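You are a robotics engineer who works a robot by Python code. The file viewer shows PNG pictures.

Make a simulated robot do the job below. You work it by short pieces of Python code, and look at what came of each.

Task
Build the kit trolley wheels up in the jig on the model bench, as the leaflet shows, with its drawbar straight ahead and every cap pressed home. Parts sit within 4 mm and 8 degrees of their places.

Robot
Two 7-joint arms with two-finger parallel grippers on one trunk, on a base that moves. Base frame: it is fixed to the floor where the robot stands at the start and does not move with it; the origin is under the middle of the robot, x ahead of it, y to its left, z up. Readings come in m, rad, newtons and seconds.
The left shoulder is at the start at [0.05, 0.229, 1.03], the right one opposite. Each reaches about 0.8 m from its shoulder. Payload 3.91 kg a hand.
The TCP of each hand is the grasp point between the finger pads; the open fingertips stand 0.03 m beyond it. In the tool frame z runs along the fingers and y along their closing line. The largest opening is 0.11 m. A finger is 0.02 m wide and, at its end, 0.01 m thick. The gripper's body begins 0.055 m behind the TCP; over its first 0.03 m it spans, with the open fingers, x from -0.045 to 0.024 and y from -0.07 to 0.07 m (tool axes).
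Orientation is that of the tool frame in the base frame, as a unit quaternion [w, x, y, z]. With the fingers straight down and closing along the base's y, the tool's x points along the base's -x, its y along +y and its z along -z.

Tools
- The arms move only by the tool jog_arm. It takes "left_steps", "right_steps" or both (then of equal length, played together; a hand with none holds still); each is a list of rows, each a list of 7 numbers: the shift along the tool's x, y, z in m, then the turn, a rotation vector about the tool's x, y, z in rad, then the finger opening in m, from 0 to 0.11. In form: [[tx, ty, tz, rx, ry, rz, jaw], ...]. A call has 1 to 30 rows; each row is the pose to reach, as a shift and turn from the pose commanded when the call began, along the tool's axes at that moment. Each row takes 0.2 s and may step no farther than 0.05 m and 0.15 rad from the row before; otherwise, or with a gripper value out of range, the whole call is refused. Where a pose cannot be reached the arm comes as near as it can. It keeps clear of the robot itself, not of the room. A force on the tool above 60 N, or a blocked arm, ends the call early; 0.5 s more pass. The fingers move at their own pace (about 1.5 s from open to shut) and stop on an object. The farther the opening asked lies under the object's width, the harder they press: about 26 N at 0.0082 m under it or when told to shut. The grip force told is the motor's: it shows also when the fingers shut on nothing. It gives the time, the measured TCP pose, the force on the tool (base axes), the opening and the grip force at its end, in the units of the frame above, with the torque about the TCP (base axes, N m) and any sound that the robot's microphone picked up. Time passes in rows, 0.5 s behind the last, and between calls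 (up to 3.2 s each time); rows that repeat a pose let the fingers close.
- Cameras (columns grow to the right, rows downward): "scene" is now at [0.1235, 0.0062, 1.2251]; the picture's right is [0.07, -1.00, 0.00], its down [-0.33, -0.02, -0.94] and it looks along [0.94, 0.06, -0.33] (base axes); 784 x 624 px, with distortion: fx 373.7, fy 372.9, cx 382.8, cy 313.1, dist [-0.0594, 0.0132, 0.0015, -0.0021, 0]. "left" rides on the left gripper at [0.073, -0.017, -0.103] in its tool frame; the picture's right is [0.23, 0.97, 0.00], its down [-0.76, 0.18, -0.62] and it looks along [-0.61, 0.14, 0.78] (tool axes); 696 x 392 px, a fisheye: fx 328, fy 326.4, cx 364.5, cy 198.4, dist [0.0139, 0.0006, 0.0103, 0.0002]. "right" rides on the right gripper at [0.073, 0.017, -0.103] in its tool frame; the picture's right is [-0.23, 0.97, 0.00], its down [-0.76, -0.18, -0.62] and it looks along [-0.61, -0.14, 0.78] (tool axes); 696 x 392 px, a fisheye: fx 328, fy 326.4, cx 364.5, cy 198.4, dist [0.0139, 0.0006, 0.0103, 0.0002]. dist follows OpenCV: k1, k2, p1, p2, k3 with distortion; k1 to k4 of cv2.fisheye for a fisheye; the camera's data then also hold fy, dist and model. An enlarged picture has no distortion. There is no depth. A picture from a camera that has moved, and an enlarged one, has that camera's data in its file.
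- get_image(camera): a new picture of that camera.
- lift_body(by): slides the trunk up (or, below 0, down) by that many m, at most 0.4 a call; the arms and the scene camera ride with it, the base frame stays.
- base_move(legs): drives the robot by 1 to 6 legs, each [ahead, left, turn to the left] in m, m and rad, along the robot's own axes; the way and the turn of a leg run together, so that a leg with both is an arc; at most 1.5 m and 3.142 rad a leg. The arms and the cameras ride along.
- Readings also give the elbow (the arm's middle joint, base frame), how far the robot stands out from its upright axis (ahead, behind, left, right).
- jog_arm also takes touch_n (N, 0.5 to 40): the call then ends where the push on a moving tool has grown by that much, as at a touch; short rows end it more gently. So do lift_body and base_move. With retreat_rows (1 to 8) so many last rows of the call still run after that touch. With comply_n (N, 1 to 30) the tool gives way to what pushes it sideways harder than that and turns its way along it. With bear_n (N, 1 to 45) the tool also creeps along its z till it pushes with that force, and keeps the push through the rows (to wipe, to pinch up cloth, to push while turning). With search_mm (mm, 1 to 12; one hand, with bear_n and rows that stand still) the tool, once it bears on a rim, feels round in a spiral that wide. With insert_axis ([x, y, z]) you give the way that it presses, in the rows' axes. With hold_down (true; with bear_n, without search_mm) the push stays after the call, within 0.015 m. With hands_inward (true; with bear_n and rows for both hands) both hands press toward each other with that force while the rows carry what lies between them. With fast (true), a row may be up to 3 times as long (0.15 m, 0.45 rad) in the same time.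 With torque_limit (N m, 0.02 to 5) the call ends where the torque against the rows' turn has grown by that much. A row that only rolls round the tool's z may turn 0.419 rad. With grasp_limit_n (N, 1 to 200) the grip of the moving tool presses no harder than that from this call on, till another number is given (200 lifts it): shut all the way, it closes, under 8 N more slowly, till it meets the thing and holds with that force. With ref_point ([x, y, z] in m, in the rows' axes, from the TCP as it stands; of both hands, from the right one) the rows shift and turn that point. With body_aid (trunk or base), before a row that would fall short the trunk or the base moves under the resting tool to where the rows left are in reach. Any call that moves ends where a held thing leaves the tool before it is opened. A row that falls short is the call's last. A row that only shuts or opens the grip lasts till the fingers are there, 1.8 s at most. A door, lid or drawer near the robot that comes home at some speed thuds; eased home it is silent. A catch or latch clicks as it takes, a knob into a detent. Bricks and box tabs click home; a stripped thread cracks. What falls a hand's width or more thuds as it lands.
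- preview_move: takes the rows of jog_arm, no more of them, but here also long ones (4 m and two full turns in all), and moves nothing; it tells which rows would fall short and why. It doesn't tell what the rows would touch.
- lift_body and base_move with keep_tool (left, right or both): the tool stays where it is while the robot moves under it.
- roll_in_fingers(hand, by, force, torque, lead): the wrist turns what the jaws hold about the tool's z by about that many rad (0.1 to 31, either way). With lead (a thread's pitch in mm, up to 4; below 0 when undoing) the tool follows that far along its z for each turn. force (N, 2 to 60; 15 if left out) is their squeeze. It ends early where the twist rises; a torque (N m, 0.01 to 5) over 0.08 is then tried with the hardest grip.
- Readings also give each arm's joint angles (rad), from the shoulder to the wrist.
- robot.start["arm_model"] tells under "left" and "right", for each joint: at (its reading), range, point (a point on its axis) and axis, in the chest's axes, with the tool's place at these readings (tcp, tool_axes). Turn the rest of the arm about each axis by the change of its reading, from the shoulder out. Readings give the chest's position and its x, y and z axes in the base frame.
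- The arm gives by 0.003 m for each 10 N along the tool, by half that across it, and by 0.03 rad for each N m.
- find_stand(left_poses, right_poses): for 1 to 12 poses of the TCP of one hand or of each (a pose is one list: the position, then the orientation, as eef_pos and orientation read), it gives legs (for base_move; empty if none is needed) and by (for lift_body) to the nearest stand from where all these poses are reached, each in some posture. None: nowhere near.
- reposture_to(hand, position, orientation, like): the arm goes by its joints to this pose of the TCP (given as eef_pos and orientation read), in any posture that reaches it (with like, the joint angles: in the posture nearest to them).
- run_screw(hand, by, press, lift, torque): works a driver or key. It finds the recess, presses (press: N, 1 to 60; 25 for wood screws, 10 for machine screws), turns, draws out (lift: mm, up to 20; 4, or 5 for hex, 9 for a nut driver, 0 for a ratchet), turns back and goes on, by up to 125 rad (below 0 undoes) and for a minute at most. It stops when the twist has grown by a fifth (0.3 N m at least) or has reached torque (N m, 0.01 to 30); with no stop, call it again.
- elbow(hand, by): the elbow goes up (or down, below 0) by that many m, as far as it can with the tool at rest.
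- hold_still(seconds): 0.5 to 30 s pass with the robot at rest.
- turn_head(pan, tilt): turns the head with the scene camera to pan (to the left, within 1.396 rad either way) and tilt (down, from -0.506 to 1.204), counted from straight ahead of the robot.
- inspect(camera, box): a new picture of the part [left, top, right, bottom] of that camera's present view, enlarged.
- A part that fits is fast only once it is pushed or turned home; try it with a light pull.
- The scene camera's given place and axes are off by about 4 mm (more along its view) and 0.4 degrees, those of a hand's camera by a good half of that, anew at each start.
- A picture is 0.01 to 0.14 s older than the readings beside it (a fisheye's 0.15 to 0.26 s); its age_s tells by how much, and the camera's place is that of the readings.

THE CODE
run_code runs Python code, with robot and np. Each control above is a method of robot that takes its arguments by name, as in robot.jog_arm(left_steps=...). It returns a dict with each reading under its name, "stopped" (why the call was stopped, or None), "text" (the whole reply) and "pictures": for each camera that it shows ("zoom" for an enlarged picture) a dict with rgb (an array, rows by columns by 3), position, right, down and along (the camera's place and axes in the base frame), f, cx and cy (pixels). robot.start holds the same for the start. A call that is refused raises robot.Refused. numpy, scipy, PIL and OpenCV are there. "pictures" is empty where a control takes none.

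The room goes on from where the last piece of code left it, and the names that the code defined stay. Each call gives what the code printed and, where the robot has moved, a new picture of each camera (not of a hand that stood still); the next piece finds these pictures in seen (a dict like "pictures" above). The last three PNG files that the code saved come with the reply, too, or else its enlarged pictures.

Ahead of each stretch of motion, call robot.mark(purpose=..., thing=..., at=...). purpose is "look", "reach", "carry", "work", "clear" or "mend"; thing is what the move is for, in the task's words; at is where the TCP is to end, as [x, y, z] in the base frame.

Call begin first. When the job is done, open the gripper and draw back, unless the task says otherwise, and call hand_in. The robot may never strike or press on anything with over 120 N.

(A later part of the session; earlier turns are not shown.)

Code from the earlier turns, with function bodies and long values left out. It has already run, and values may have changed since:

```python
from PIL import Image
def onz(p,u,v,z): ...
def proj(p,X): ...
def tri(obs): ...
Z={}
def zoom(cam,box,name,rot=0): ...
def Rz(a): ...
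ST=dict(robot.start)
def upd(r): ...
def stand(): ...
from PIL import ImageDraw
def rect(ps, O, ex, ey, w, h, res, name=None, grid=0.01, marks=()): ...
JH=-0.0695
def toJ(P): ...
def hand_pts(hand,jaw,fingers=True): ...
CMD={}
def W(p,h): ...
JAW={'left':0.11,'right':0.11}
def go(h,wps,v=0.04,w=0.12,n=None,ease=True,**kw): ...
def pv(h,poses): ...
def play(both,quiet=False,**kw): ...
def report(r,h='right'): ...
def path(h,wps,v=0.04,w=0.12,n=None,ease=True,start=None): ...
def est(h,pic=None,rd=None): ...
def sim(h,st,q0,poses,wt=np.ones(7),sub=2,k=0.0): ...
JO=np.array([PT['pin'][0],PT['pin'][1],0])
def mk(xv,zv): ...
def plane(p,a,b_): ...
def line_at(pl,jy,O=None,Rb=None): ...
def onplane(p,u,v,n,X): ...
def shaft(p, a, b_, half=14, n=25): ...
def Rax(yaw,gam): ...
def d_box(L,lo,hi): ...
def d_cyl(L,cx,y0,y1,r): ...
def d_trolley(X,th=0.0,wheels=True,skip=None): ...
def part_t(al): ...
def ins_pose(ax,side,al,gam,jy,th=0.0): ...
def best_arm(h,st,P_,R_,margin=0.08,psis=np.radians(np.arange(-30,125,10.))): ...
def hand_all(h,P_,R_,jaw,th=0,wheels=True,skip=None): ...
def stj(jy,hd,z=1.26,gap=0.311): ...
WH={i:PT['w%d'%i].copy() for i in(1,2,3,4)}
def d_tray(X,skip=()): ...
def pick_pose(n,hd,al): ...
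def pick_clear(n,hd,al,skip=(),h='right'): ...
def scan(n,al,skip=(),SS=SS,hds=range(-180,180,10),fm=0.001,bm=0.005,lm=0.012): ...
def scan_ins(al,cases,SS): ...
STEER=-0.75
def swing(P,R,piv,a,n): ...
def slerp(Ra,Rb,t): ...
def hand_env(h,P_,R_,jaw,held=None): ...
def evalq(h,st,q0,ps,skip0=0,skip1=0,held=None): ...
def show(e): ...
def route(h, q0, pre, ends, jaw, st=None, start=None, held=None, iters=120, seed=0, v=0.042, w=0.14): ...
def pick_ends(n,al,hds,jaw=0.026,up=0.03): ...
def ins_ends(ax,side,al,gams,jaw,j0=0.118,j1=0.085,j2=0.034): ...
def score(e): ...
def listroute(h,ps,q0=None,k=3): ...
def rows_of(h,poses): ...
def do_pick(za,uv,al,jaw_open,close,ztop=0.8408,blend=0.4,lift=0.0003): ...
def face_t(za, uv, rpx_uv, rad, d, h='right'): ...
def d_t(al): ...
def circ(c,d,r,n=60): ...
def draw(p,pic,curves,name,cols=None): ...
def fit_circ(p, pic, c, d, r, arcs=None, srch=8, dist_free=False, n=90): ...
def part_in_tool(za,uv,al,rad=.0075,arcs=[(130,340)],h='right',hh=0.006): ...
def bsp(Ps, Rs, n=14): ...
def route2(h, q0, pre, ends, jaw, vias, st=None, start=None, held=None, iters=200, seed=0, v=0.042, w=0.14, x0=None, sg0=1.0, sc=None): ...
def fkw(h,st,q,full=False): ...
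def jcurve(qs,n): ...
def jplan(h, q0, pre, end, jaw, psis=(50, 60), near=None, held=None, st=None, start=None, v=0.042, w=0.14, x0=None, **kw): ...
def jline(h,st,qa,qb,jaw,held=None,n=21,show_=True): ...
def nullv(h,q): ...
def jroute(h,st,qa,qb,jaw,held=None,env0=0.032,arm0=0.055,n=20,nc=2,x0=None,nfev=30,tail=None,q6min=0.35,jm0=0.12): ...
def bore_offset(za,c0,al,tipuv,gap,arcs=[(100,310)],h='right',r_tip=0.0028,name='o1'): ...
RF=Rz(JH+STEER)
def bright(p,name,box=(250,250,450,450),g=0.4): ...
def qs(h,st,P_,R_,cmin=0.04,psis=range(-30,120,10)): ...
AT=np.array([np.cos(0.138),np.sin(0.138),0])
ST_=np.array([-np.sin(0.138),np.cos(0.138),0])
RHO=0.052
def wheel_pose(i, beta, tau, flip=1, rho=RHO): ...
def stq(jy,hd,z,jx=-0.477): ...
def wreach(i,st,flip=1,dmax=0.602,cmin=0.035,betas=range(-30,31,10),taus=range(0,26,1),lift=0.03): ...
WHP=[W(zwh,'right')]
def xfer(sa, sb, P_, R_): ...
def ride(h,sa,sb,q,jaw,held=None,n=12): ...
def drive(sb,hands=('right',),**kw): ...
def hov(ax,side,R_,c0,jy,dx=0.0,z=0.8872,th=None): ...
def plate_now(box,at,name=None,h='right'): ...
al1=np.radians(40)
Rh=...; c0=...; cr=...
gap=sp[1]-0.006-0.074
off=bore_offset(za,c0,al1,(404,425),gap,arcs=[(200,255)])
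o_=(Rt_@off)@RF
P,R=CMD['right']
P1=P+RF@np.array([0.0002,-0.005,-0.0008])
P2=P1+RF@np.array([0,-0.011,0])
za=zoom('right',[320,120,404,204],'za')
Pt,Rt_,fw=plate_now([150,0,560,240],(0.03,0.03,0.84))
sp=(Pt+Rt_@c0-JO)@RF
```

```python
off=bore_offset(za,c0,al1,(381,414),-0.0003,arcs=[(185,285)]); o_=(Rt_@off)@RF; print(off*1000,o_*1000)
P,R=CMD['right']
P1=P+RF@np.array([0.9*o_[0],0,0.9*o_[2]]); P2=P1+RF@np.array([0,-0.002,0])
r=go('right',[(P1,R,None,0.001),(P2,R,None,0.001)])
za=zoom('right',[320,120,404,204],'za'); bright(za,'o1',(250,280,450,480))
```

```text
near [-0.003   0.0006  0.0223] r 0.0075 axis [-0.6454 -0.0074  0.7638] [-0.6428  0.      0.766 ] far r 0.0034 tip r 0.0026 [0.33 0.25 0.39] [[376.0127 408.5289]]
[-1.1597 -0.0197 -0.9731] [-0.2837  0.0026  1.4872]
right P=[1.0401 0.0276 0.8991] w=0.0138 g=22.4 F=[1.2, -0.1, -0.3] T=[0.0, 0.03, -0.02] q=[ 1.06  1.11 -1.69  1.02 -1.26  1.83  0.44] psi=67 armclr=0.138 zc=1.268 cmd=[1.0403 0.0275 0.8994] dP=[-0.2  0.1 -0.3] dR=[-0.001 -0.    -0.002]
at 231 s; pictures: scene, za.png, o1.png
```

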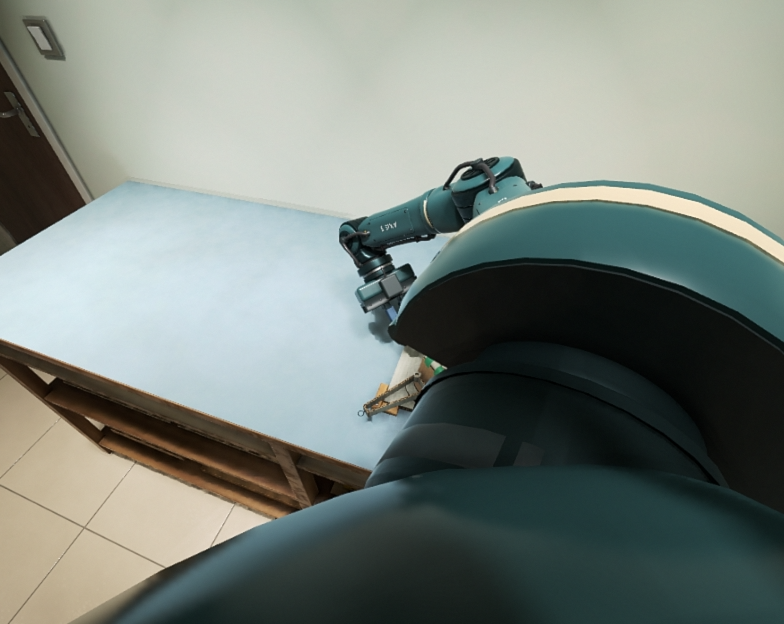

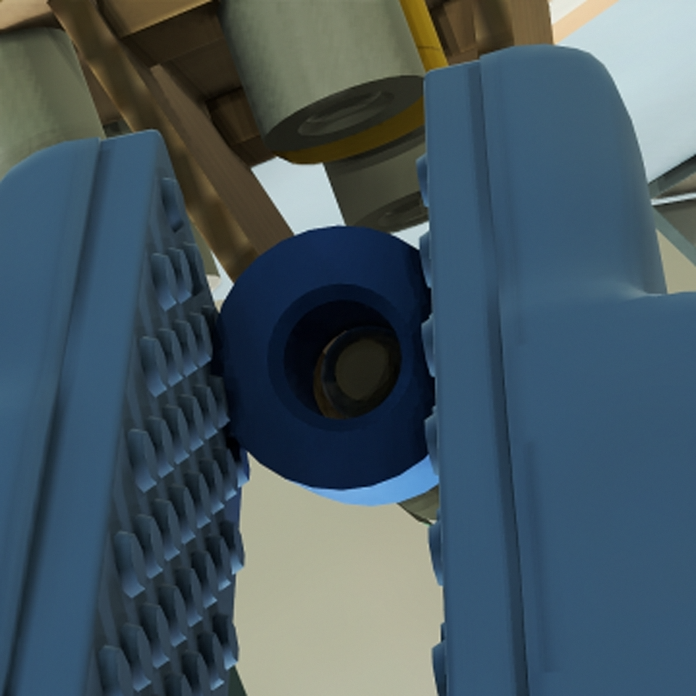

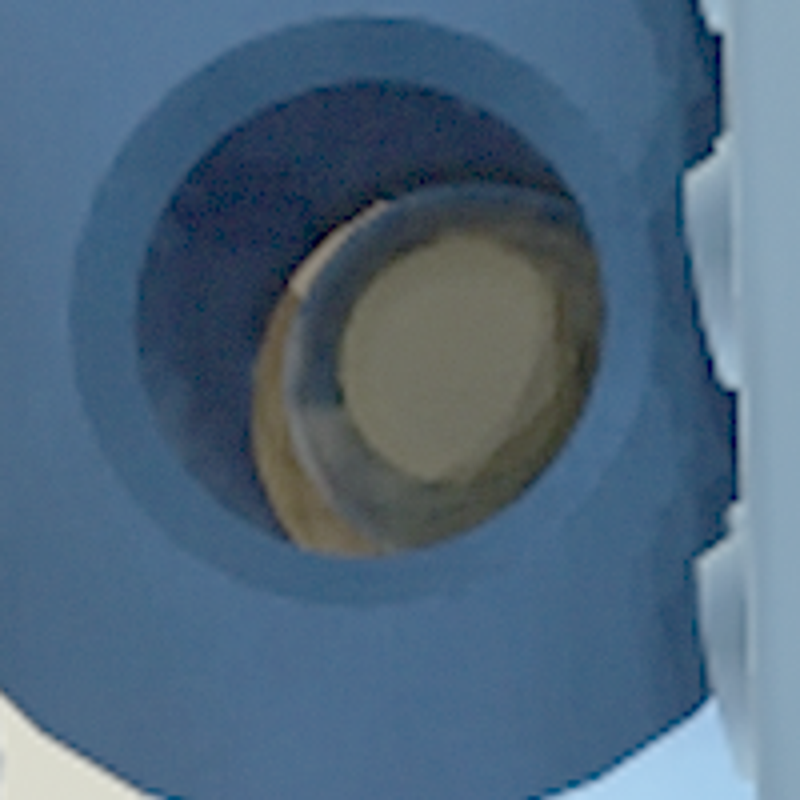

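```python
Pt,Rt_,fw=plate_now([150,0,560,240],(0.03,0.03,0.84)); sp=(Pt+Rt_@c0-JO)@RF; print('by plate',sp)
P,R=CMD['right']; L=sp[1]-0.0348; o_=np.array([0.0001,0,-0.0002])
X,r_=hand_pts('right',0.025); cl=min((d_cyl(toJ(X@R.T+P+RF@[0,-l_,0]),0.1594,0.0,0.072,0.0085)-r_).min() for l_ in (0,L/2,L)); print('clear of rear axle',cl)
if cl>0.008:
    r=go('right',[(P+RF@(o_+[0,-0.004,0]),R,None,0.003),(P+RF@(o_+[0,-L+0.005,0]),R,None,0.005),(P+RF@(o_+[0,-L,0]),R,None,0.003)],touch_n=4)
    za=zoom('right',[320,120,404,204],'za')
    Pt,Rt_,fw=plate_now([150,0,560,240],(0.03,0.03,0.84)); print('by plate',(Pt+Rt_@c0-JO)@RF)
```

```text
fit [ 0.53  0.34 -0.89  0.48 -0.01 -1.89] n 177 med 0.11 in<1px 173 pts []
by plate [-0.0007  0.0707  0.8882]
clear of rear axle 0.03088794862740111
right P=[1.014  0.0027 0.8996] w=0.0138 g=22.5 F=[0.0, -1.0, 0.2] T=[0.01, 0.01, -0.01] q=[ 1.03  1.22 -1.69  1.24 -1.25  1.76  0.54] psi=65 armclr=0.126 zc=1.268 cmd=[1.0141 0.003  0.8992] dP=[-0.1 -0.3  0.4] dR=[-0.001 -0.001 -0.004]
fit [-0.39 -1.19  0.27 -0.4   0.16 -3.89] n 161 med 0.08 in<1px 154 pts []
by plate [-0.0009  0.0362  0.8871]
at 233 s; pictures: scene, right, za.png, zw.png
```

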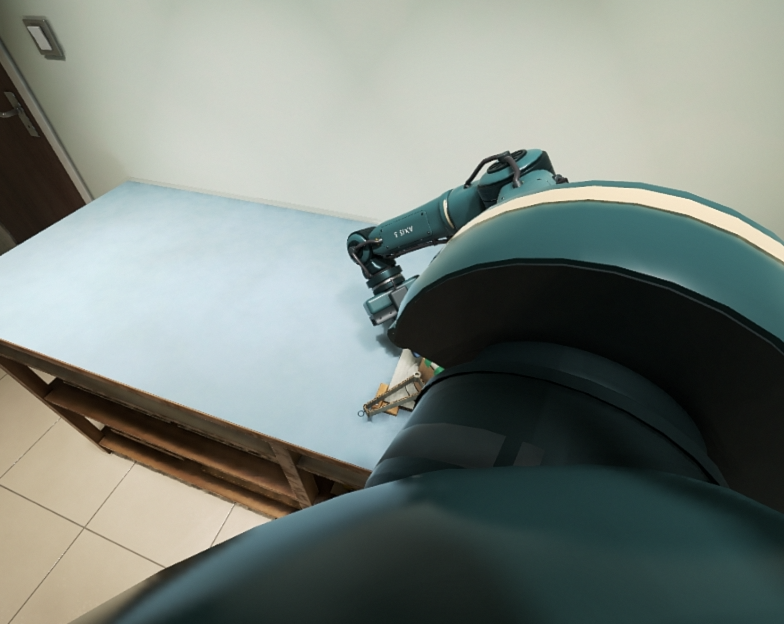

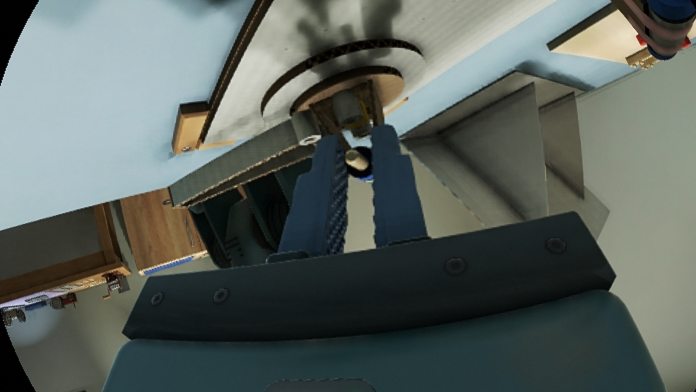

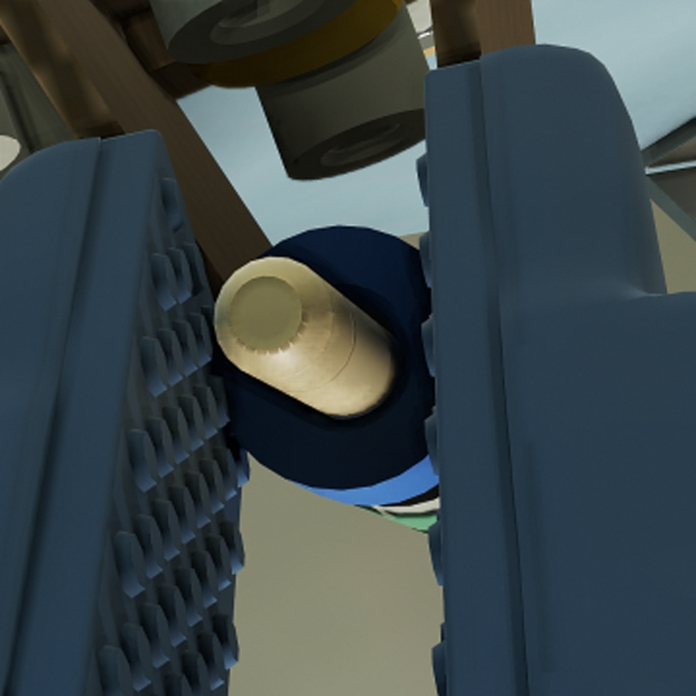

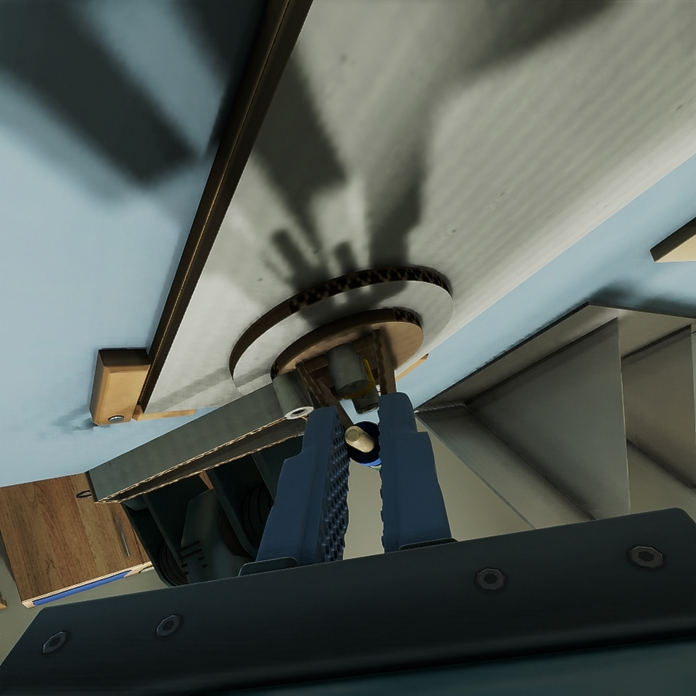

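```python
pics=[Z['zwh'],Z['zwh2'],Z['zwh3'],Z['zwh4'],Z['zwh5']]
X,e=tri([(WHP[3],434,395),(WHP[4],455,387),(WHP[2],263,367)]); print('w1 bore',X,e,WH[1])
X2,e=tri([(WHP[0],295,589),(WHP[1],316,105),(WHP[2],243,454)]); print('w2 bore',X2,e,WH[2])
X3,e=tri([(WHP[0],241,485),(WHP[2],230,516)]); print('w3',X3,e,WH[3])
X4,e=tri([(WHP[0],194,389),(WHP[2],216,559)]); print('w4',X4,e,WH[4])
im1=rect(WHP[3],X,-ST_,[0,0,-1.],0.1,0.1,0.000125,grid=None); im2=rect(WHP[4],X,-ST_,[0,0,-1.],0.1,0.1,0.000125,grid=None)
im=Image.new('RGB',(1600,800)); im.paste(im1,(0,0)); im.paste(im2,(800,0)); dr=ImageDraw.Draw(im)
for k in (0,800):
    for rr in (0.0034,0.01,0.026,0.035,0.04):
        for t in np.linspace(0,2*np.pi,48): u,v=k+400+rr/0.000125*np.cos(t),400+rr/0.000125*np.sin(t); dr.ellipse([u-1,v-1,u+1,v+1],fill=(255,0,255))
im.save('o1.png')
```

```text
w1 bore [ 1.3119 -0.2461  0.8678] [0.0002648881731923997, 0.00032930365265637076, 8.574369116591832e-05] [ 1.3121 -0.2471  0.8679]
w2 bore [ 1.3229 -0.3313  0.8684] [0.0005407267910576377, 0.0005442666620335913, 1.9401674758785965e-05] [ 1.3242 -0.3332  0.8678]
w3 [ 1.3346 -0.4167  0.8691] [0.00013849227889732306, 0.00013849227889726427] [ 1.3355 -0.4194  0.8683]
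w4 [ 1.3458 -0.5017  0.868 ] [0.000686877769550049, 0.0006868777695505572] [ 1.3471 -0.5063  0.868 ]
at 233 s; pictures: o1.png
```

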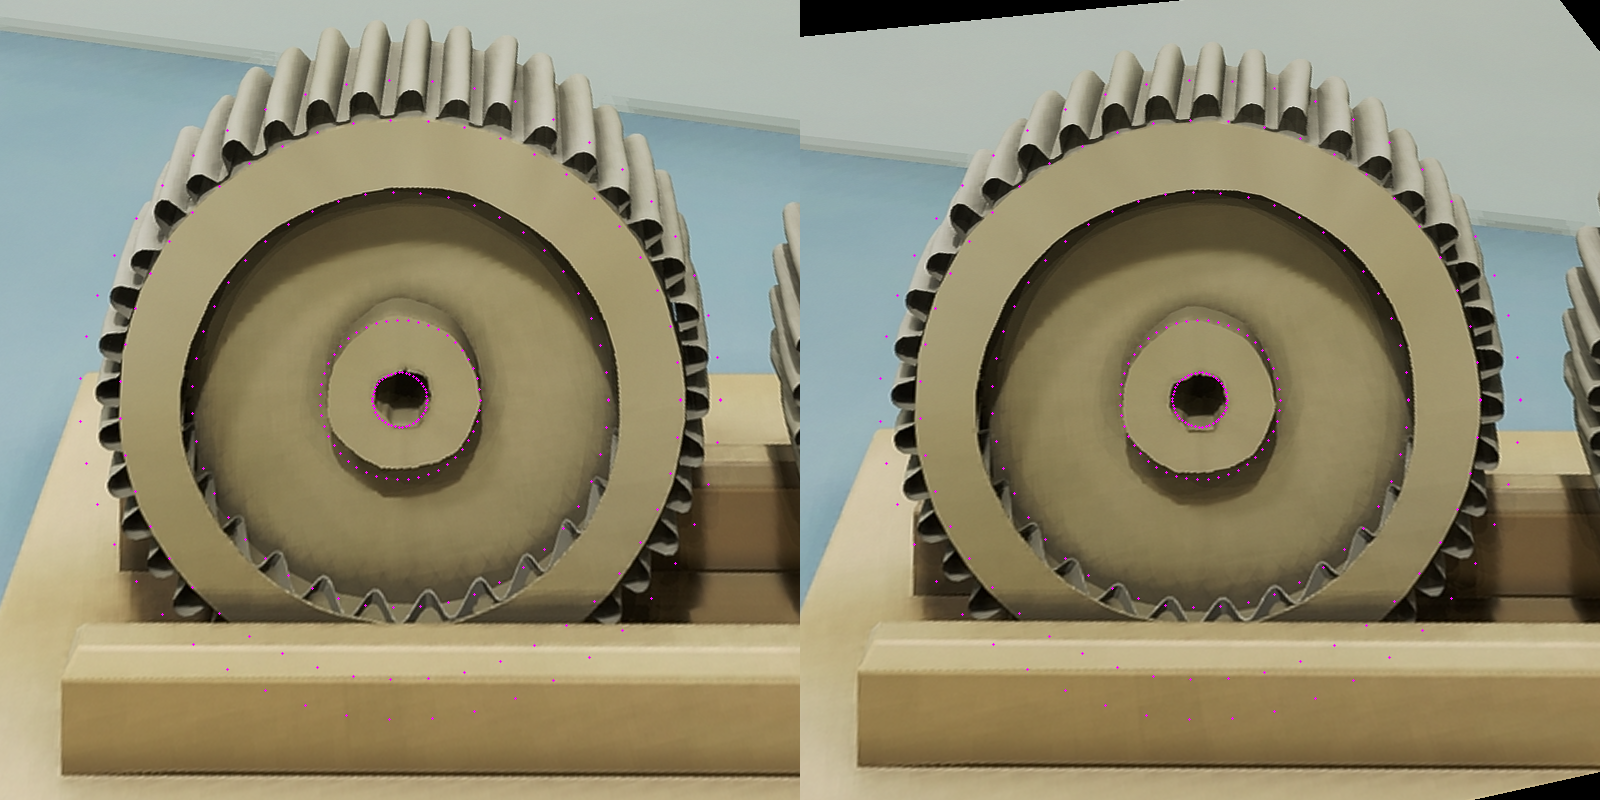

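```python
def unrect(p,u,v,X): return proj(p,X-ST_*(u-400)*0.000125+np.array([0,0,-1.])*(v-400)*0.000125)[0]
for p,(n_,f_) in ((WHP[3],((413,91),(420,20))),(WHP[4],((408,93),(413,43)))):
    a=onplane(p,*unrect(p,*n_,X),AT,X); b=onz(p,*unrect(p,*f_,X),a[2]); print('top tooth',a,b,'thickness',(b-a)@AT, 'dir',(b-a)/np.linalg.norm(b-a))
p=WHP[2]
for nm,uv,z in (('front rail inner top',(205,232),0.843),('front rail outer top',(188,245),0.843),('back rail inner top',(293,182),0.843),('back rail outer',(307,162),0.843),('front rail foot in',(186,197),0.8286),('front rail foot out',(163,209),0.8286),('back foot in',(261,139),0.8286),('back foot out',(282,122),0.8286)):
    Y=onz(p,*uv,z)-X; print(nm,np.round([Y@AT,Y@ST_],4))
rect(WHP[2],X+0.009*AT+0.03*ST_+[0,0,-0.008],AT,[0,0,-1.],0.07,0.1,0.000125,'o1',grid=0.01)
im=Image.fromarray(Z['zwh3']['rgb']).crop((140,100,420,520)).resize((840,1260),Image.BICUBIC); im.save('o2.png')
```

```text
top tooth [ 1.3121 -0.2478  0.9064] [ 1.3279 -0.2454  0.9064] thickness 0.015965812095826485 dir [0.9895 0.1448 0.    ]
top tooth [ 1.312  -0.2471  0.9061] [ 1.3273 -0.2448  0.9061] thickness 0.015485079395362703 dir [0.989 0.148 0.   ]
front rail inner top [-0.0047  0.048 ]
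front rail outer top [-0.0092  0.0474]
back rail inner top [0.0187 0.0394]
back rail outer [0.0217 0.0459]
front rail foot in [-0.0013  0.0346]
front rail foot out [-0.0076  0.0375]
back foot in [0.0187 0.0366]
back foot out [0.0241 0.0376]
at 233 s; pictures: o1.png, o2.png
```

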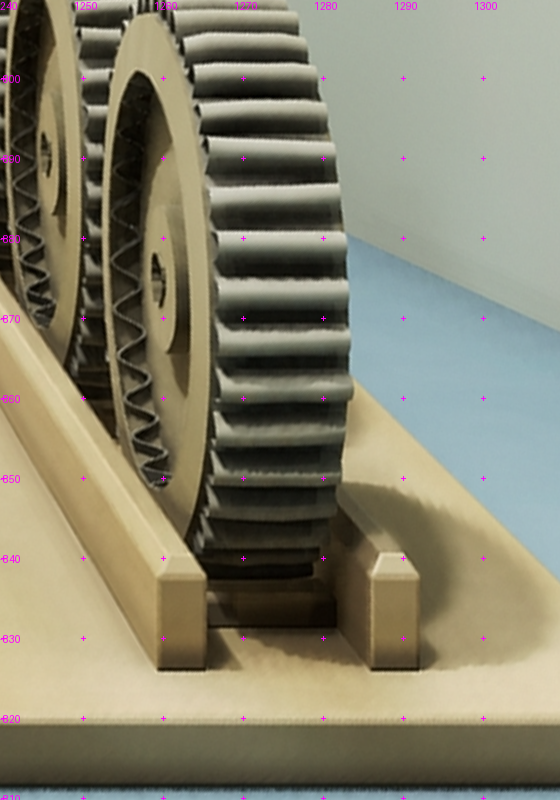

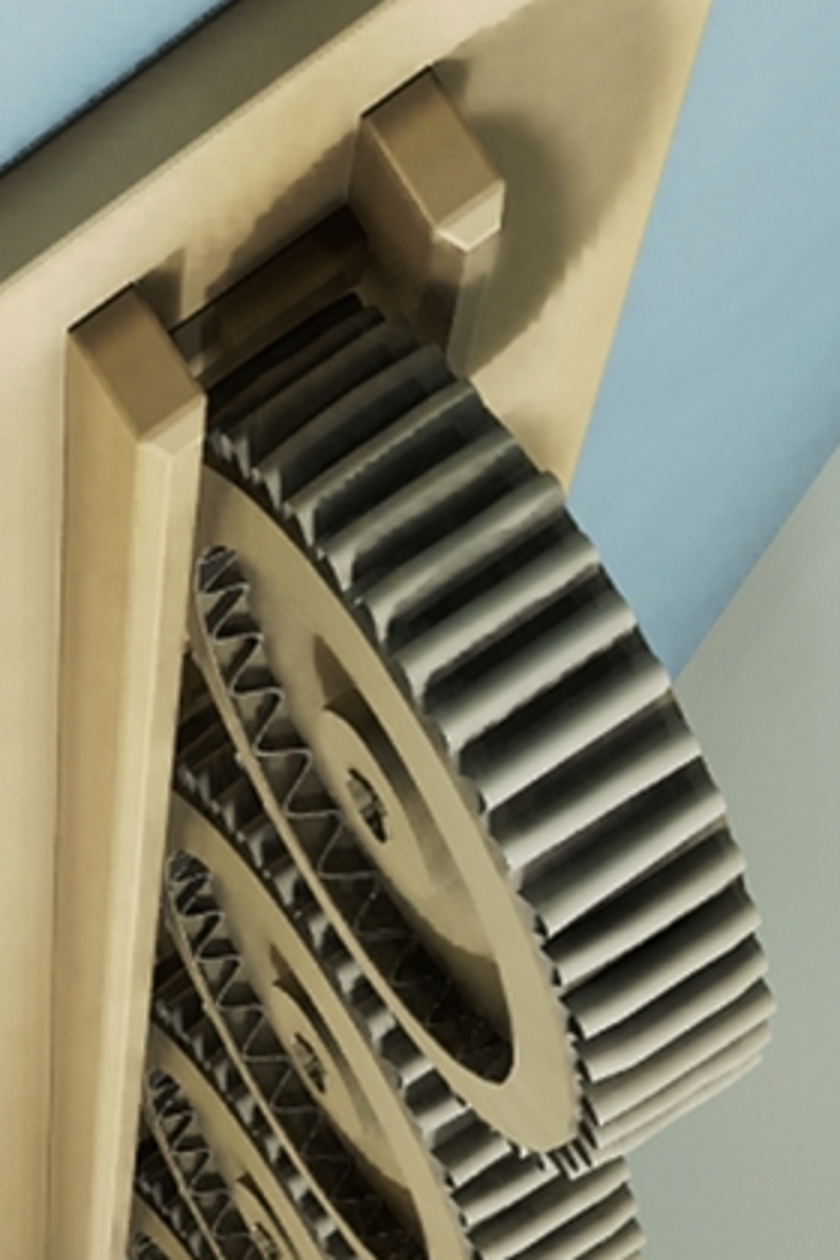

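```python
WH.update({1:np.array([1.3119,-0.2461,0.8678]),2:np.array([1.3233,-0.3319,0.8678]),3:np.array([1.335,-0.418,0.8678]),4:np.array([1.3466,-0.504,0.8678])})
src='''
def Rw(ax,side,gam,flip,th=None):
    # closing along the axle; flip=+1: the tool's +y (the camera's side) faces the stand; gam>0 leans the wrist toward the robot
    t=(STEER if th is None else th) if ax=='F' else 0.0; Rb=Rz(JH+t); z=Rb@[np.sin(gam),0,-np.cos(gam)]; y=Rb@[0,-side*flip,0]
    return np.stack([np.cross(y,z),y,z],1)
'''
exec(src)
cw=np.array([0,0,RHO])
for jy,hd in ((-0.25,1.1),(-0.28,1.12),(-0.31,1.15)):
    print('stand',jy,hd,np.round(stq(jy,hd,0)[:2],3))
    for i in (1,2,3,4):
        print('   w',i,[(z,(lambda b:b and tuple(float(x) for x in b[:5]))(wreach(i,stq(jy,hd,z),betas=(0,15,30,45),dmax=0.603,cmin=0.04))) for z in (1.2,1.23,1.26)])
sA=stq(-0.28,1.12,1.24)
for ax,side in (('R',1),('F',1),('R',-1),('F',-1)):
    for flip in (1,-1):
        for g in (-20,0,20,35):
            R_=Rw(ax,side,np.radians(g),flip); P_=hov(ax,side,R_,cw,0.086); print(ax,side,'flip',flip,'g',g,'hand %.3f'%hand_all('right',P_,R_,0.024,STEER,False,(ax,side))[0],qs('right',sA,P_,R_))
```

```text
stand -0.25 1.1 [ 0.479 -0.256]
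   w 1 [(1.2, (6.0, 0.0, 0.597, 0.044, 50.0)), (1.23, (6.0, 0.0, 0.602, 0.06, 40.0)), (1.26, (8.0, 0.0, 0.6, 0.081, 40.0))]
   w 2 [(1.2, (7.0, 0.0, 0.6, 0.04, 50.0)), (1.23, (7.0, 15.0, 0.601, 0.059, 40.0)), (1.26, (9.0, 15.0, 0.599, 0.077, 40.0))]
   w 3 [(1.2, (10.0, 15.0, 0.593, 0.043, 50.0)), (1.23, (10.0, 15.0, 0.599, 0.06, 40.0)), (1.26, (11.0, 15.0, 0.603, 0.076, 30.0))]
   w 4 [(1.2, (15.0, 15.0, 0.597, 0.049, 30.0)), (1.23, (14.0, 30.0, 0.6, 0.052, 30.0)), (1.26, (16.0, 30.0, 0.602, 0.067, 20.0))]
stand -0.28 1.12 [ 0.477 -0.286]
   w 1 [(1.2, (7.0, 0.0, 0.597, 0.045, 50.0)), (1.23, (7.0, 0.0, 0.602, 0.06, 40.0)), (1.26, (9.0, 0.0, 0.6, 0.081, 40.0))]
   w 2 [(1.2, (8.0, 0.0, 0.596, 0.045, 50.0)), (1.23, (8.0, 0.0, 0.602, 0.061, 40.0)), (1.26, (9.0, 15.0, 0.603, 0.072, 40.0))]
   w 3 [(1.2, (10.0, 15.0, 0.593, 0.044, 50.0)), (1.23, (10.0, 15.0, 0.599, 0.061, 40.0)), (1.26, (11.0, 15.0, 0.602, 0.077, 30.0))]
   w 4 [(1.2, (15.0, 15.0, 0.592, 0.062, 10.0)), (1.23, (13.0, 30.0, 0.602, 0.049, 30.0)), (1.26, (16.0, 15.0, 0.602, 0.076, 20.0))]
stand -0.31 1.15 [ 0.475 -0.316]
   w 1 [(1.2, (8.0, 0.0, 0.596, 0.045, 50.0)), (1.23, (8.0, 0.0, 0.602, 0.061, 40.0)), (1.26, (10.0, 0.0, 0.6, 0.08, 40.0))]
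   w 2 [(1.2, (8.0, 0.0, 0.597, 0.044, 50.0)), (1.23, (8.0, 0.0, 0.603, 0.059, 40.0)), (1.26, (10.0, 0.0, 0.601, 0.079, 40.0))]
   w 3 [(1.2, (10.0, 15.0, 0.593, 0.044, 50.0)), (1.23, (10.0, 15.0, 0.599, 0.061, 40.0)), (1.26, (11.0, 15.0, 0.602, 0.077, 30.0))]
   w 4 [(1.2, (14.0, 15.0, 0.593, 0.059, 20.0)), (1.23, (13.0, 30.0, 0.601, 0.051, 30.0)), (1.26, (15.0, 30.0, 0.603, 0.063, 30.0))]
R 1 flip 1 g -20 hand 0.156 d=0.646 none
R 1 flip 1 g 0 hand 0.208 d=0.583 [50..80] [ 1.6  0.7 -2.3  0.7 -1.   1.2  1.1] c93 [50..80] [ 1.6  0.7 -2.3  0.7  2.2 -1.2 -2. ] c93
R 1 flip 1 g 20 hand 0.235 d=0.533 [50..80] [ 1.8  0.7 -2.4  1.2 -1.5  1.   1.7] c114 [50..80] [ 1.8  0.7 -2.4  1.2  1.6 -1.  -1.5] c114
R 1 flip 1 g 35 hand 0.229 d=0.509 [50..80] [ 1.7  0.7 -2.4  1.3 -1.9  1.1  2. ] c112 [50..80] [ 1.7  0.7 -2.4  1.3  1.2 -1.1 -1.1] c112
R 1 flip -1 g -20 hand 0.171 d=0.646 none
R 1 flip -1 g 0 hand 0.254 d=0.583 [50..80] [ 1.6  0.7 -2.3  0.7 -1.   1.2 -2. ] c93 [50..80] [ 1.6  0.7 -2.3  0.7  2.2 -1.2  1.1] c93
R 1 flip -1 g 20 hand 0.240 d=0.533 [50..80] [ 1.8  0.7 -2.4  1.2 -1.5  1.  -1.5] c114 [50..80] [ 1.8  0.7 -2.4  1.2  1.6 -1.   1.7] c114
R 1 flip -1 g 35 hand 0.231 d=0.509 [50..80] [ 1.7  0.7 -2.4  1.3 -1.9  1.1 -1.1] c112 [50..80] [ 1.7  0.7 -2.4  1.3  1.2 -1.1  2. ] c112
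F 1 flip 1 g -20 hand 0.181 d=0.505 [60..80] [ 1.8  1.  -2.3  1.3 -0.9  0.9  1.9] c97 [60..80] [ 1.8  1.  -2.3  1.3  2.2 -0.9 -1.2] c97
F 1 flip 1 g 0 hand 0.200 d=0.501 [60..80] [ 1.8  0.9 -2.3  1.4 -1.3  1.1  2.3] c111 [60..80] [ 1.8  0.9 -2.3  1.4  1.8 -1.1 -0.8] c111
F 1 flip 1 g 20 hand 0.225 d=0.517 [50..80] [ 1.8  0.6 -2.4  1.3 -1.4  1.2  2.5] c127 [50..80] [ 1.8  0.6 -2.4  1.3  1.8 -1.2 -0.6] c127
F 1 flip 1 g 35 hand 0.250 d=0.540 [50..90] [ 1.7  0.4 -2.3  1.1 -1.5  1.5  2.6] c123 [50..90] [ 1.7  0.4 -2.3  1.1  1.7 -1.5 -0.6] c123
F 1 flip -1 g -20 hand 0.175 d=0.505 [60..80] [ 1.8  1.  -2.3  1.3 -0.9  0.9 -1.2] c97 [60..80] [ 1.8  1.  -2.3  1.3  2.2 -0.9  1.9] c97
F 1 flip -1 g 0 hand 0.195 d=0.501 [60..80] [ 1.8  0.9 -2.3  1.4 -1.3  1.1 -0.8] c111 [60..80] [ 1.8  0.9 -2.3  1.4  1.8 -1.1  2.3] c111
F 1 flip -1 g 20 hand 0.219 d=0.517 [50..80] [ 1.8  0.6 -2.4  1.3 -1.4  1.2 -0.6] c127 [50..80] [ 1.8  0.6 -2.4  1.3  1.8 -1.2  2.5] c127
F 1 flip -1 g 35 hand 0.239 d=0.540 [50..90] [ 1.7  0.4 -2.3  1.1 -1.5  1.5 -0.6] c123 [50..90] [ 1.7  0.4 -2.3  1.1  1.7 -1.5  2.6] c123
R -1 flip 1 g -20 hand 0.166 d=0.555 [60..80] [ 1.6  1.2 -2.2  1.  -0.9  1.3 -2.3] c87 [60..80] [ 1.6  1.2 -2.2  1.   2.2 -1.3  0.8] c87
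R -1 flip 1 g 0 hand 0.133 d=0.480 [10..90] [-1.   2.   0.3  1.5 -1.2  0.9 -1.9] c113 [20..90] [-1.   2.   0.3  1.5  2.  -0.9  1.2] c113
R -1 flip 1 g 20 hand 0.089 d=0.417 [20..80] [-0.9  2.   0.2  1.8 -1.8  0.9 -1.3] c72 [20..80] [-0.9  2.   0.2  1.8  1.3 -0.9  1.9] c72
R -1 flip 1 g 35 hand 0.064 d=0.386 [20..40] [-1.   2.2  0.2  1.9 -2.2  1.  -0.8] c48 [20..40] [-1.   2.2  0.2  1.9  0.9 -1.   2.4] c48
R -1 flip -1 g -20 hand 0.153 d=0.555 [60..80] [ 1.6  1.2 -2.2  1.  -0.9  1.3  0.8] c87 [60..80] [ 1.6  1.2 -2.2  1.   2.2 -1.3 -2.3] c87
R -1 flip -1 g 0 hand 0.117 d=0.480 [10..90] [-1.   2.   0.3  1.5 -1.2  0.9  1.2] c113 [20..90] [-1.   2.   0.3  1.5  2.  -0.9 -1.9] c113
R -1 flip -1 g 20 hand 0.079 d=0.417 [20..80] [-0.9  2.   0.2  1.8 -1.8  0.9  1.9] c72 [20..80] [-0.9  2.   0.2  1.8  1.3 -0.9 -1.3] c72
R -1 flip -1 g 35 hand 0.060 d=0.386 [20..40] [-1.   2.2  0.2  1.9 -2.2  1.   2.4] c48 [20..40] [-1.   2.2  0.2  1.9  0.9 -1.  -0.8] c48
F -1 flip 1 g -20 hand 0.031 d=0.342 [20..20] [-0.8  2.5 -0.2  2.1  0.1  0.2 -1.9] c41
F -1 flip 1 g 0 hand 0.066 d=0.336 [40..70] [-0.9  2.2  0.4  2.1 -1.6  0.8 -0.2] c82 [40..70] [-0.9  2.2  0.4  2.1  1.6 -0.8  2.9] c82
F -1 flip 1 g 20 hand 0.101 d=0.360 [60..80] [ 1.9  0.8 -2.4  2.  -1.7  1.3 -0. ] c102
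F -1 flip 1 g 35 hand 0.127 d=0.393 [60..80] [ 1.7  0.6 -2.3  1.9 -1.6  1.5  0. ] c117
F -1 flip -1 g -20 hand 0.019 d=0.342 [20..20] [-0.8  2.5 -0.2  2.1  0.1  0.2  1.2] c41
F -1 flip -1 g 0 hand 0.050 d=0.336 [40..70] [-0.9  2.2  0.4  2.1 -1.6  0.8  2.9] c82 [40..70] [-0.9  2.2  0.4  2.1  1.6 -0.8 -0.2] c82
F -1 flip -1 g 20 hand 0.096 d=0.360 [60..80] [ 1.9  0.8 -2.4  2.   1.5 -1.3 -0. ] c102
F -1 flip -1 g 35 hand 0.132 d=0.393 [60..80] [ 1.7  0.6 -2.3  1.9  1.5 -1.5  0. ] c117
at 233 s; pictures: none, as the robot has not moved
```

```python
sA=stq(-0.27,1.11,1.23,-0.479); print(sA, ST['right_joint angles'])
for i,b,t in ((1,0,8),(1,10,7),(2,0,9),(2,15,8),(3,15,11),(3,25,10),(4,30,14)):
    for flip in (1,-1):
        print(i,b,t,flip,qs('right',sA,*wheel_pose(i,np.radians(b),np.radians(t),flip),cmin=0.035),'hand %.3f'%hand_all('right',*wheel_pose(i,np.radians(b),np.radians(t),flip),0.03)[0])
```

```text
(np.float64(0.4753069994977136), np.float64(-0.2761167026455928), 1.11, 1.23) [1.028, 1.215, -1.686, 1.236, -1.246, 1.763, 0.536]
1 0 8 1 d=0.598 [50..80] [ 1.5  1.2 -2.2  0.5 -1.   1.1 -1.3] c60 [50..80] [ 1.5  1.2 -2.2  0.5  2.2 -1.1  1.8] c60 hand 0.058
1 0 8 -1 d=0.598 [50..80] [ 1.5  1.2 -2.2  0.5 -1.   1.1  1.8] c60 [50..80] [ 1.5  1.2 -2.2  0.5  2.2 -1.1 -1.3] c60 hand 0.061
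1 10 7 1 d=0.605 none hand 0.060
1 10 7 -1 d=0.605 none hand 0.063
2 0 9 1 d=0.599 [40..80] [ 1.4  1.3 -2.2  0.5 -1.   1.  -1.5] c59 [40..80] [ 1.4  1.3 -2.2  0.5  2.2 -1.   1.7] c59 hand 0.043
2 0 9 -1 d=0.599 [40..80] [ 1.4  1.3 -2.2  0.5 -1.   1.   1.7] c59 [40..80] [ 1.4  1.3 -2.2  0.5  2.2 -1.  -1.5] c59 hand 0.047
2 15 8 1 d=0.601 none hand 0.047
2 15 8 -1 d=0.601 none hand 0.050
3 15 11 1 d=0.597 [40..70] [ 1.4  1.4 -2.1  0.6 -1.3  1.  -1.3] c57 [40..70] [ 1.4  1.4 -2.1  0.6  1.9 -1.   1.8] c57 hand 0.038
3 15 11 -1 d=0.597 [40..70] [ 1.4  1.4 -2.1  0.6 -1.3  1.   1.8] c57 [40..70] [ 1.4  1.4 -2.1  0.6  1.9 -1.  -1.3] c57 hand 0.041
3 25 10 1 d=0.601 none hand 0.040
3 25 10 -1 d=0.601 none hand 0.042
4 30 14 1 d=0.601 none hand 0.035
4 30 14 -1 d=0.601 none hand 0.036
at 233 s; pictures: none, as the robot has not moved
```

```python
src='''
CW=np.array([0.012,0,0.050]); TW=0.0165
def wheel_pose(i,beta,tau,flip=-1,cw=None):
    c=WH[i]+TW/2*AT; foot=np.array([c[0],c[1],c[2]-0.032]); up=np.cos(tau)*np.array([0,0,1.])-np.sin(tau)*AT; a=np.cos(tau)*AT+np.sin(tau)*np.array([0,0,1.])
    u=np.cos(beta)*up+np.sin(beta)*ST_; z=-u; y=flip*a; R_=np.stack([np.cross(y,z),y,z],1)
    return foot+0.032*up-R_@(CW if cw is None else cw),R_
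'''
exec(src)
Cn=stand(); sA=stq(-0.27,1.11,1.23,-0.479); sAh=(*sA[:3],Cn[3])
for t in (7,8,9): print(t,qs('right',sA,*wheel_pose(1,0,np.radians(t))))
Pg,Rg=wheel_pose(1,0,np.radians(8)); Ph=Pg-0.045*Rg[:,2]-0.008*AT+[0,0,Cn[3]-sA[3]]
PC,RC=xfer(sAh,Cn,Ph,Rg); print(Pg,Ph,PC)
P,R=CMD['right']; q0=np.array(ST['right_joint angles']); JAW['right']=0.024
pre=[(P-0.018*R[:,2],R,0.025,0.012),(P-0.034*R[:,2]+[0,0,0.018],R,0.025)]
cr=jplan('right',q0,pre,([(PC,RC,0.04)],[],'ride'),0.04,psis=(60,),near=np.array([1.5,1.2,-2.2,0.5,-1.,1.1,1.8]),nfev=20)
JAW['right']=0.005; ps=cr[3]; listroute('right',ps)
print('ride',ride('right',Cn,sAh,cr[2]['q'],0.04),'lower',ride('right',sAh,sA,cr[2]['q'],0.04))
o=sim('right',sA,cr[2]['q'],path('right',[(Pg,Rg,0.04,0.01)],start=(Ph-[0,0,Cn[3]-sA[3]],Rg))); print(np.round(o[-1],3))
```

```text
7 d=0.604 none
8 d=0.599 [40..70] [ 1.5  1.1 -2.2  0.5 -1.   1.1  1.8] c58 [40..70] [ 1.5  1.1 -2.2  0.5  2.2 -1.1 -1.3] c58
9 d=0.595 [50..70] [ 1.5  1.2 -2.2  0.6 -1.   1.   1.9] c63 [50..70] [ 1.5  1.2 -2.2  0.6  2.1 -1.  -1.3] c63
[ 1.3071 -0.2346  0.917 ] [ 1.293  -0.2366  1.    ] [1.2834 0.0655 1.    ]
jroute cost 0.36 env 0.032 arm 0.136 len 0.26 qend [ 1.32  1.33 -1.55  0.8  -1.52  1.24  2.02]
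   ride 60 score 21.0 n=20 arm=0.128 armend=0.144 env=0.038 err=0.0 jm=0.133 jmend=0.763 dq=0.097 psi=79.585 q=[ 1.32   1.327 -1.548  0.8   -1.521  1.245  2.021] q4=0.8 q6=1.245
0 [1.017 0.006 0.903] z [-0.48 -0.6  -0.63] q [ 1.03  1.22 -1.68  1.22 -1.25  1.77  0.52] psi 65 arm 0.128 env 0.003
3 [1.048 0.029 0.944] z [-0.48 -0.55 -0.69] q [ 1.14  1.24 -1.65  1.18 -1.26  1.85  0.63] psi 70 arm 0.136 env 0.031
6 [1.092 0.039 0.956] z [-0.43 -0.41 -0.81] q [ 1.19  1.29 -1.62  1.11 -1.3   1.76  0.89] psi 72 arm 0.137 env 0.064
9 [1.138 0.047 0.965] z [-0.33 -0.27 -0.9 ] q [ 1.23  1.32 -1.6   1.04 -1.35  1.66  1.16] psi 74 arm 0.138 env 0.053
12 [1.186 0.053 0.974] z [-0.2  -0.16 -0.97] q [ 1.27  1.33 -1.58  0.97 -1.4   1.53  1.44] psi 76 arm 0.139 env 0.061
15 [1.234 0.059 0.985] z [-0.04 -0.06 -1.  ] q [ 1.3   1.34 -1.56  0.89 -1.46  1.4   1.72] psi 78 arm 0.141 env 0.094
18 [1.278 0.065 0.998] z [ 0.11  0.03 -0.99] q [ 1.32  1.33 -1.55  0.81 -1.52  1.26  1.99] psi 79 arm 0.143 env 0.113
19 [1.283 0.066 1.   ] z [ 0.13  0.04 -0.99] q [ 1.32  1.33 -1.55  0.8  -1.52  1.24  2.02] psi 80 arm 0.144 env 0.109
ride [0.0672 0.0981] lower [0.0297 0.0598]
[ 1.209  1.179 -1.543  0.531 -1.415  1.165  1.88  74.815  0.039  0.063  0.   ]
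at 233 s; pictures: none, as the robot has not moved
```

```python
pv('right',[(P,R,0.024)]+ps)
robot.mark(purpose='clear',thing='blue spacer on the front axle',at=[float(x) for x in pre[-1][0]])
r=play({'right':[(P,R,0.024)]+ps[:4]})
robot.mark(purpose='reach',thing='first wheel in the tray',at=[float(x) for x in Pg])
r=play({'right':ps[4:]})
c_=ride('right',stand(),(*sA[:3],stand()[3]),ST['right_joint angles'],0.04); print('ride',c_)
if c_.min()>0.04:
    r=drive(sA); zj=zoom('scene',[170,250,390,435],'zj')
```

```text
every row is in reach
right P=[1.0478 0.0278 0.9442] w=0.0271 g=0.0 F=[-0.9, -0.6, 0.5] T=[0.01, 0.0, -0.01] q=[ 1.13  1.24 -1.63  1.17 -1.27  1.86  0.64] psi=71 armclr=0.135 zc=1.268 cmd=[1.0477 0.0286 0.9442] dP=[ 0.1 -0.8 -0. ] dR=[-0.007 -0.002 -0.004]
right P=[1.2841 0.0647 0.997 ] w=0.0397 g=0.1 F=[0.3, 0.7, 0.2] T=[0.01, -0.03, 0.01] q=[ 1.3   1.32 -1.52  0.8  -1.53  1.24  2.03] psi=79 armclr=0.142 zc=1.271 cmd=[1.2834 0.0655 1.    ] dP=[ 0.7 -0.8 -3. ] dR=[-0.001  0.001 -0.005]
ride [0.0664 0.0983]
right P=[ 1.2947 -0.236   0.9967] w=0.0397 g=0.1 F=[0.1, -0.4, 0.1] T=[0.01, 0.01, 0.02] q=[ 1.3   1.32 -1.52  0.8  -1.53  1.24  2.02] psi=81 armclr=0.096 zc=1.270 cmd=[ 1.2973 -0.2389  1.    ] dP=[-2.6  2.9 -3.3] dR=[-0.001 -0.002  0.004]
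stand [ 0.4795 -0.2768  1.108   1.2701] jig [-0.4748 -0.2704  0.    ]
at 241 s; pictures: scene, right, left, zj.png
```

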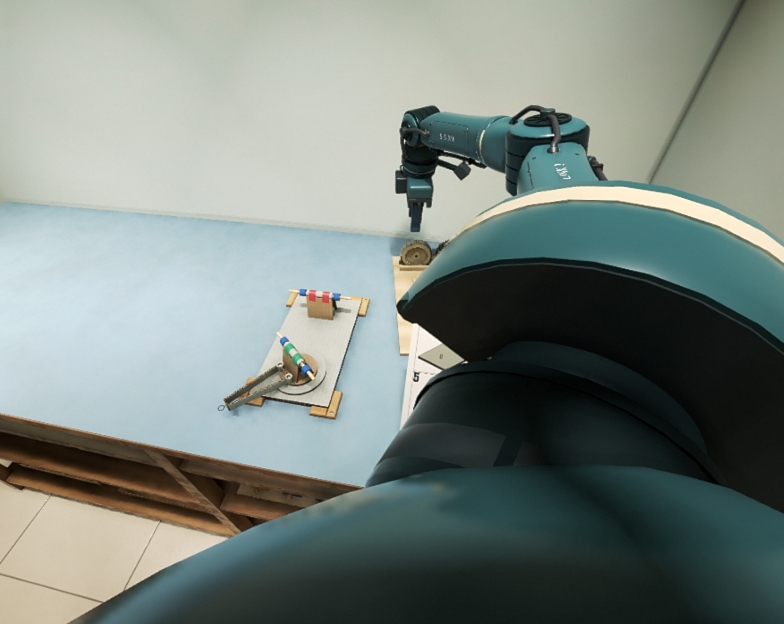

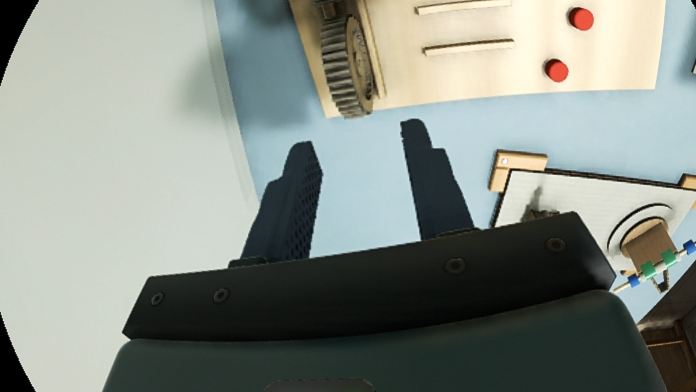

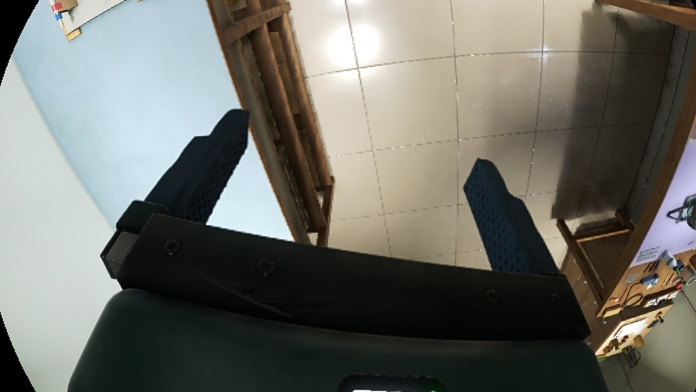

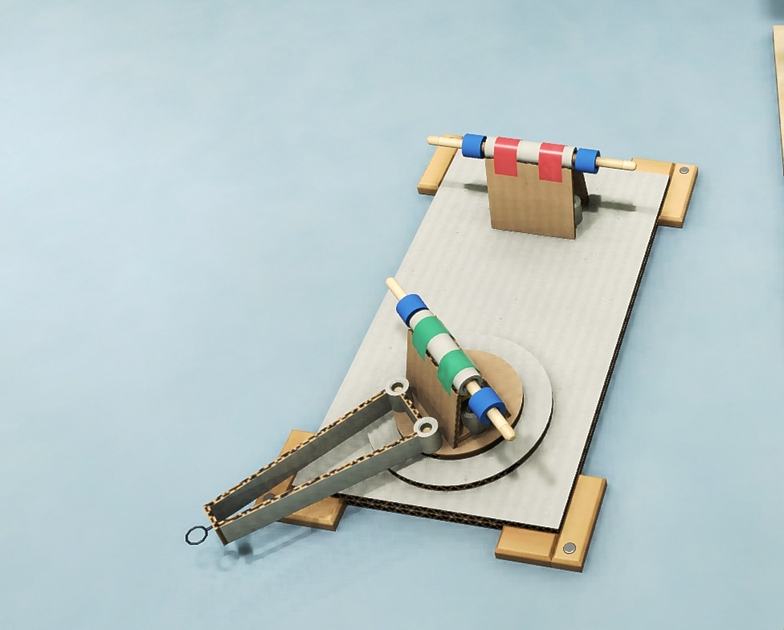

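```python
def lift(by,hands=('right',)):
    z0=stand()[3]; r=upd(robot.lift_body(by=float(by)))
    for h in hands: CMD[h]=(CMD[h][0]+[0,0,stand()[3]-z0],CMD[h][1]); report(r,h)
    return r
def wheel_curves(c,a,face=-1,n=72):
    f=c+face*TW/2*a
    return [circ2(f,a,.0352,n),circ2(f,a,.027,n),circ2(f,a,.0095,24),circ2(f,a,.0383,n),circ2(c-face*TW/2*a,a,.0383,n)]
def circ2(c,d,r,n=60):
    a=np.cross(d,[0,0,1.]) if abs(d[2])<0.9 else np.cross(d,[1.,0,0]); a/=np.linalg.norm(a); b=np.cross(d,a); t=np.linspace(0,2*np.pi,n,endpoint=False)
    return c+r*(np.cos(t)[:,None]*a+np.sin(t)[:,None]*b)
zb0=zoom('right',[295,5,405,125],'zb0'); pw0=W(zb0,'right'); CMD['right']=(0.5*(CMD['right'][0]+[-0.002,0.002,0])+0.5*est('right',zb0)[0],CMD['right'][1])
draw(pw0,zb0,wheel_curves(WH[1]+TW/2*AT,AT),'o1',[(255,0,255)]*3+[(0,255,0)]*2)
r=lift(1.232-stand()[3])
zb1=zoom('right',[285,5,415,155],'zb1'); pw1=W(zb1,'right')
draw(pw1,zb1,wheel_curves(WH[1]+TW/2*AT,AT),'o2',[(255,0,255)]*3+[(0,255,0)]*2)
```

```text
right P=[ 1.2945 -0.2364  0.96  ] w=0.0397 g=0.1 F=[-0.3, -0.2, 0.8] T=[-0.02, 0.0, -0.02] q=[ 1.3   1.32 -1.54  0.8  -1.52  1.23  2.02] psi=79 armclr=0.062 zc=1.233 cmd=[ 1.2951 -0.2365  0.9615] dP=[-0.6  0.1 -1.5] dR=[-0.001 -0.002  0.004]
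at 242 s; pictures: scene, right, left, o1.png, zb1.png, o2.png
```

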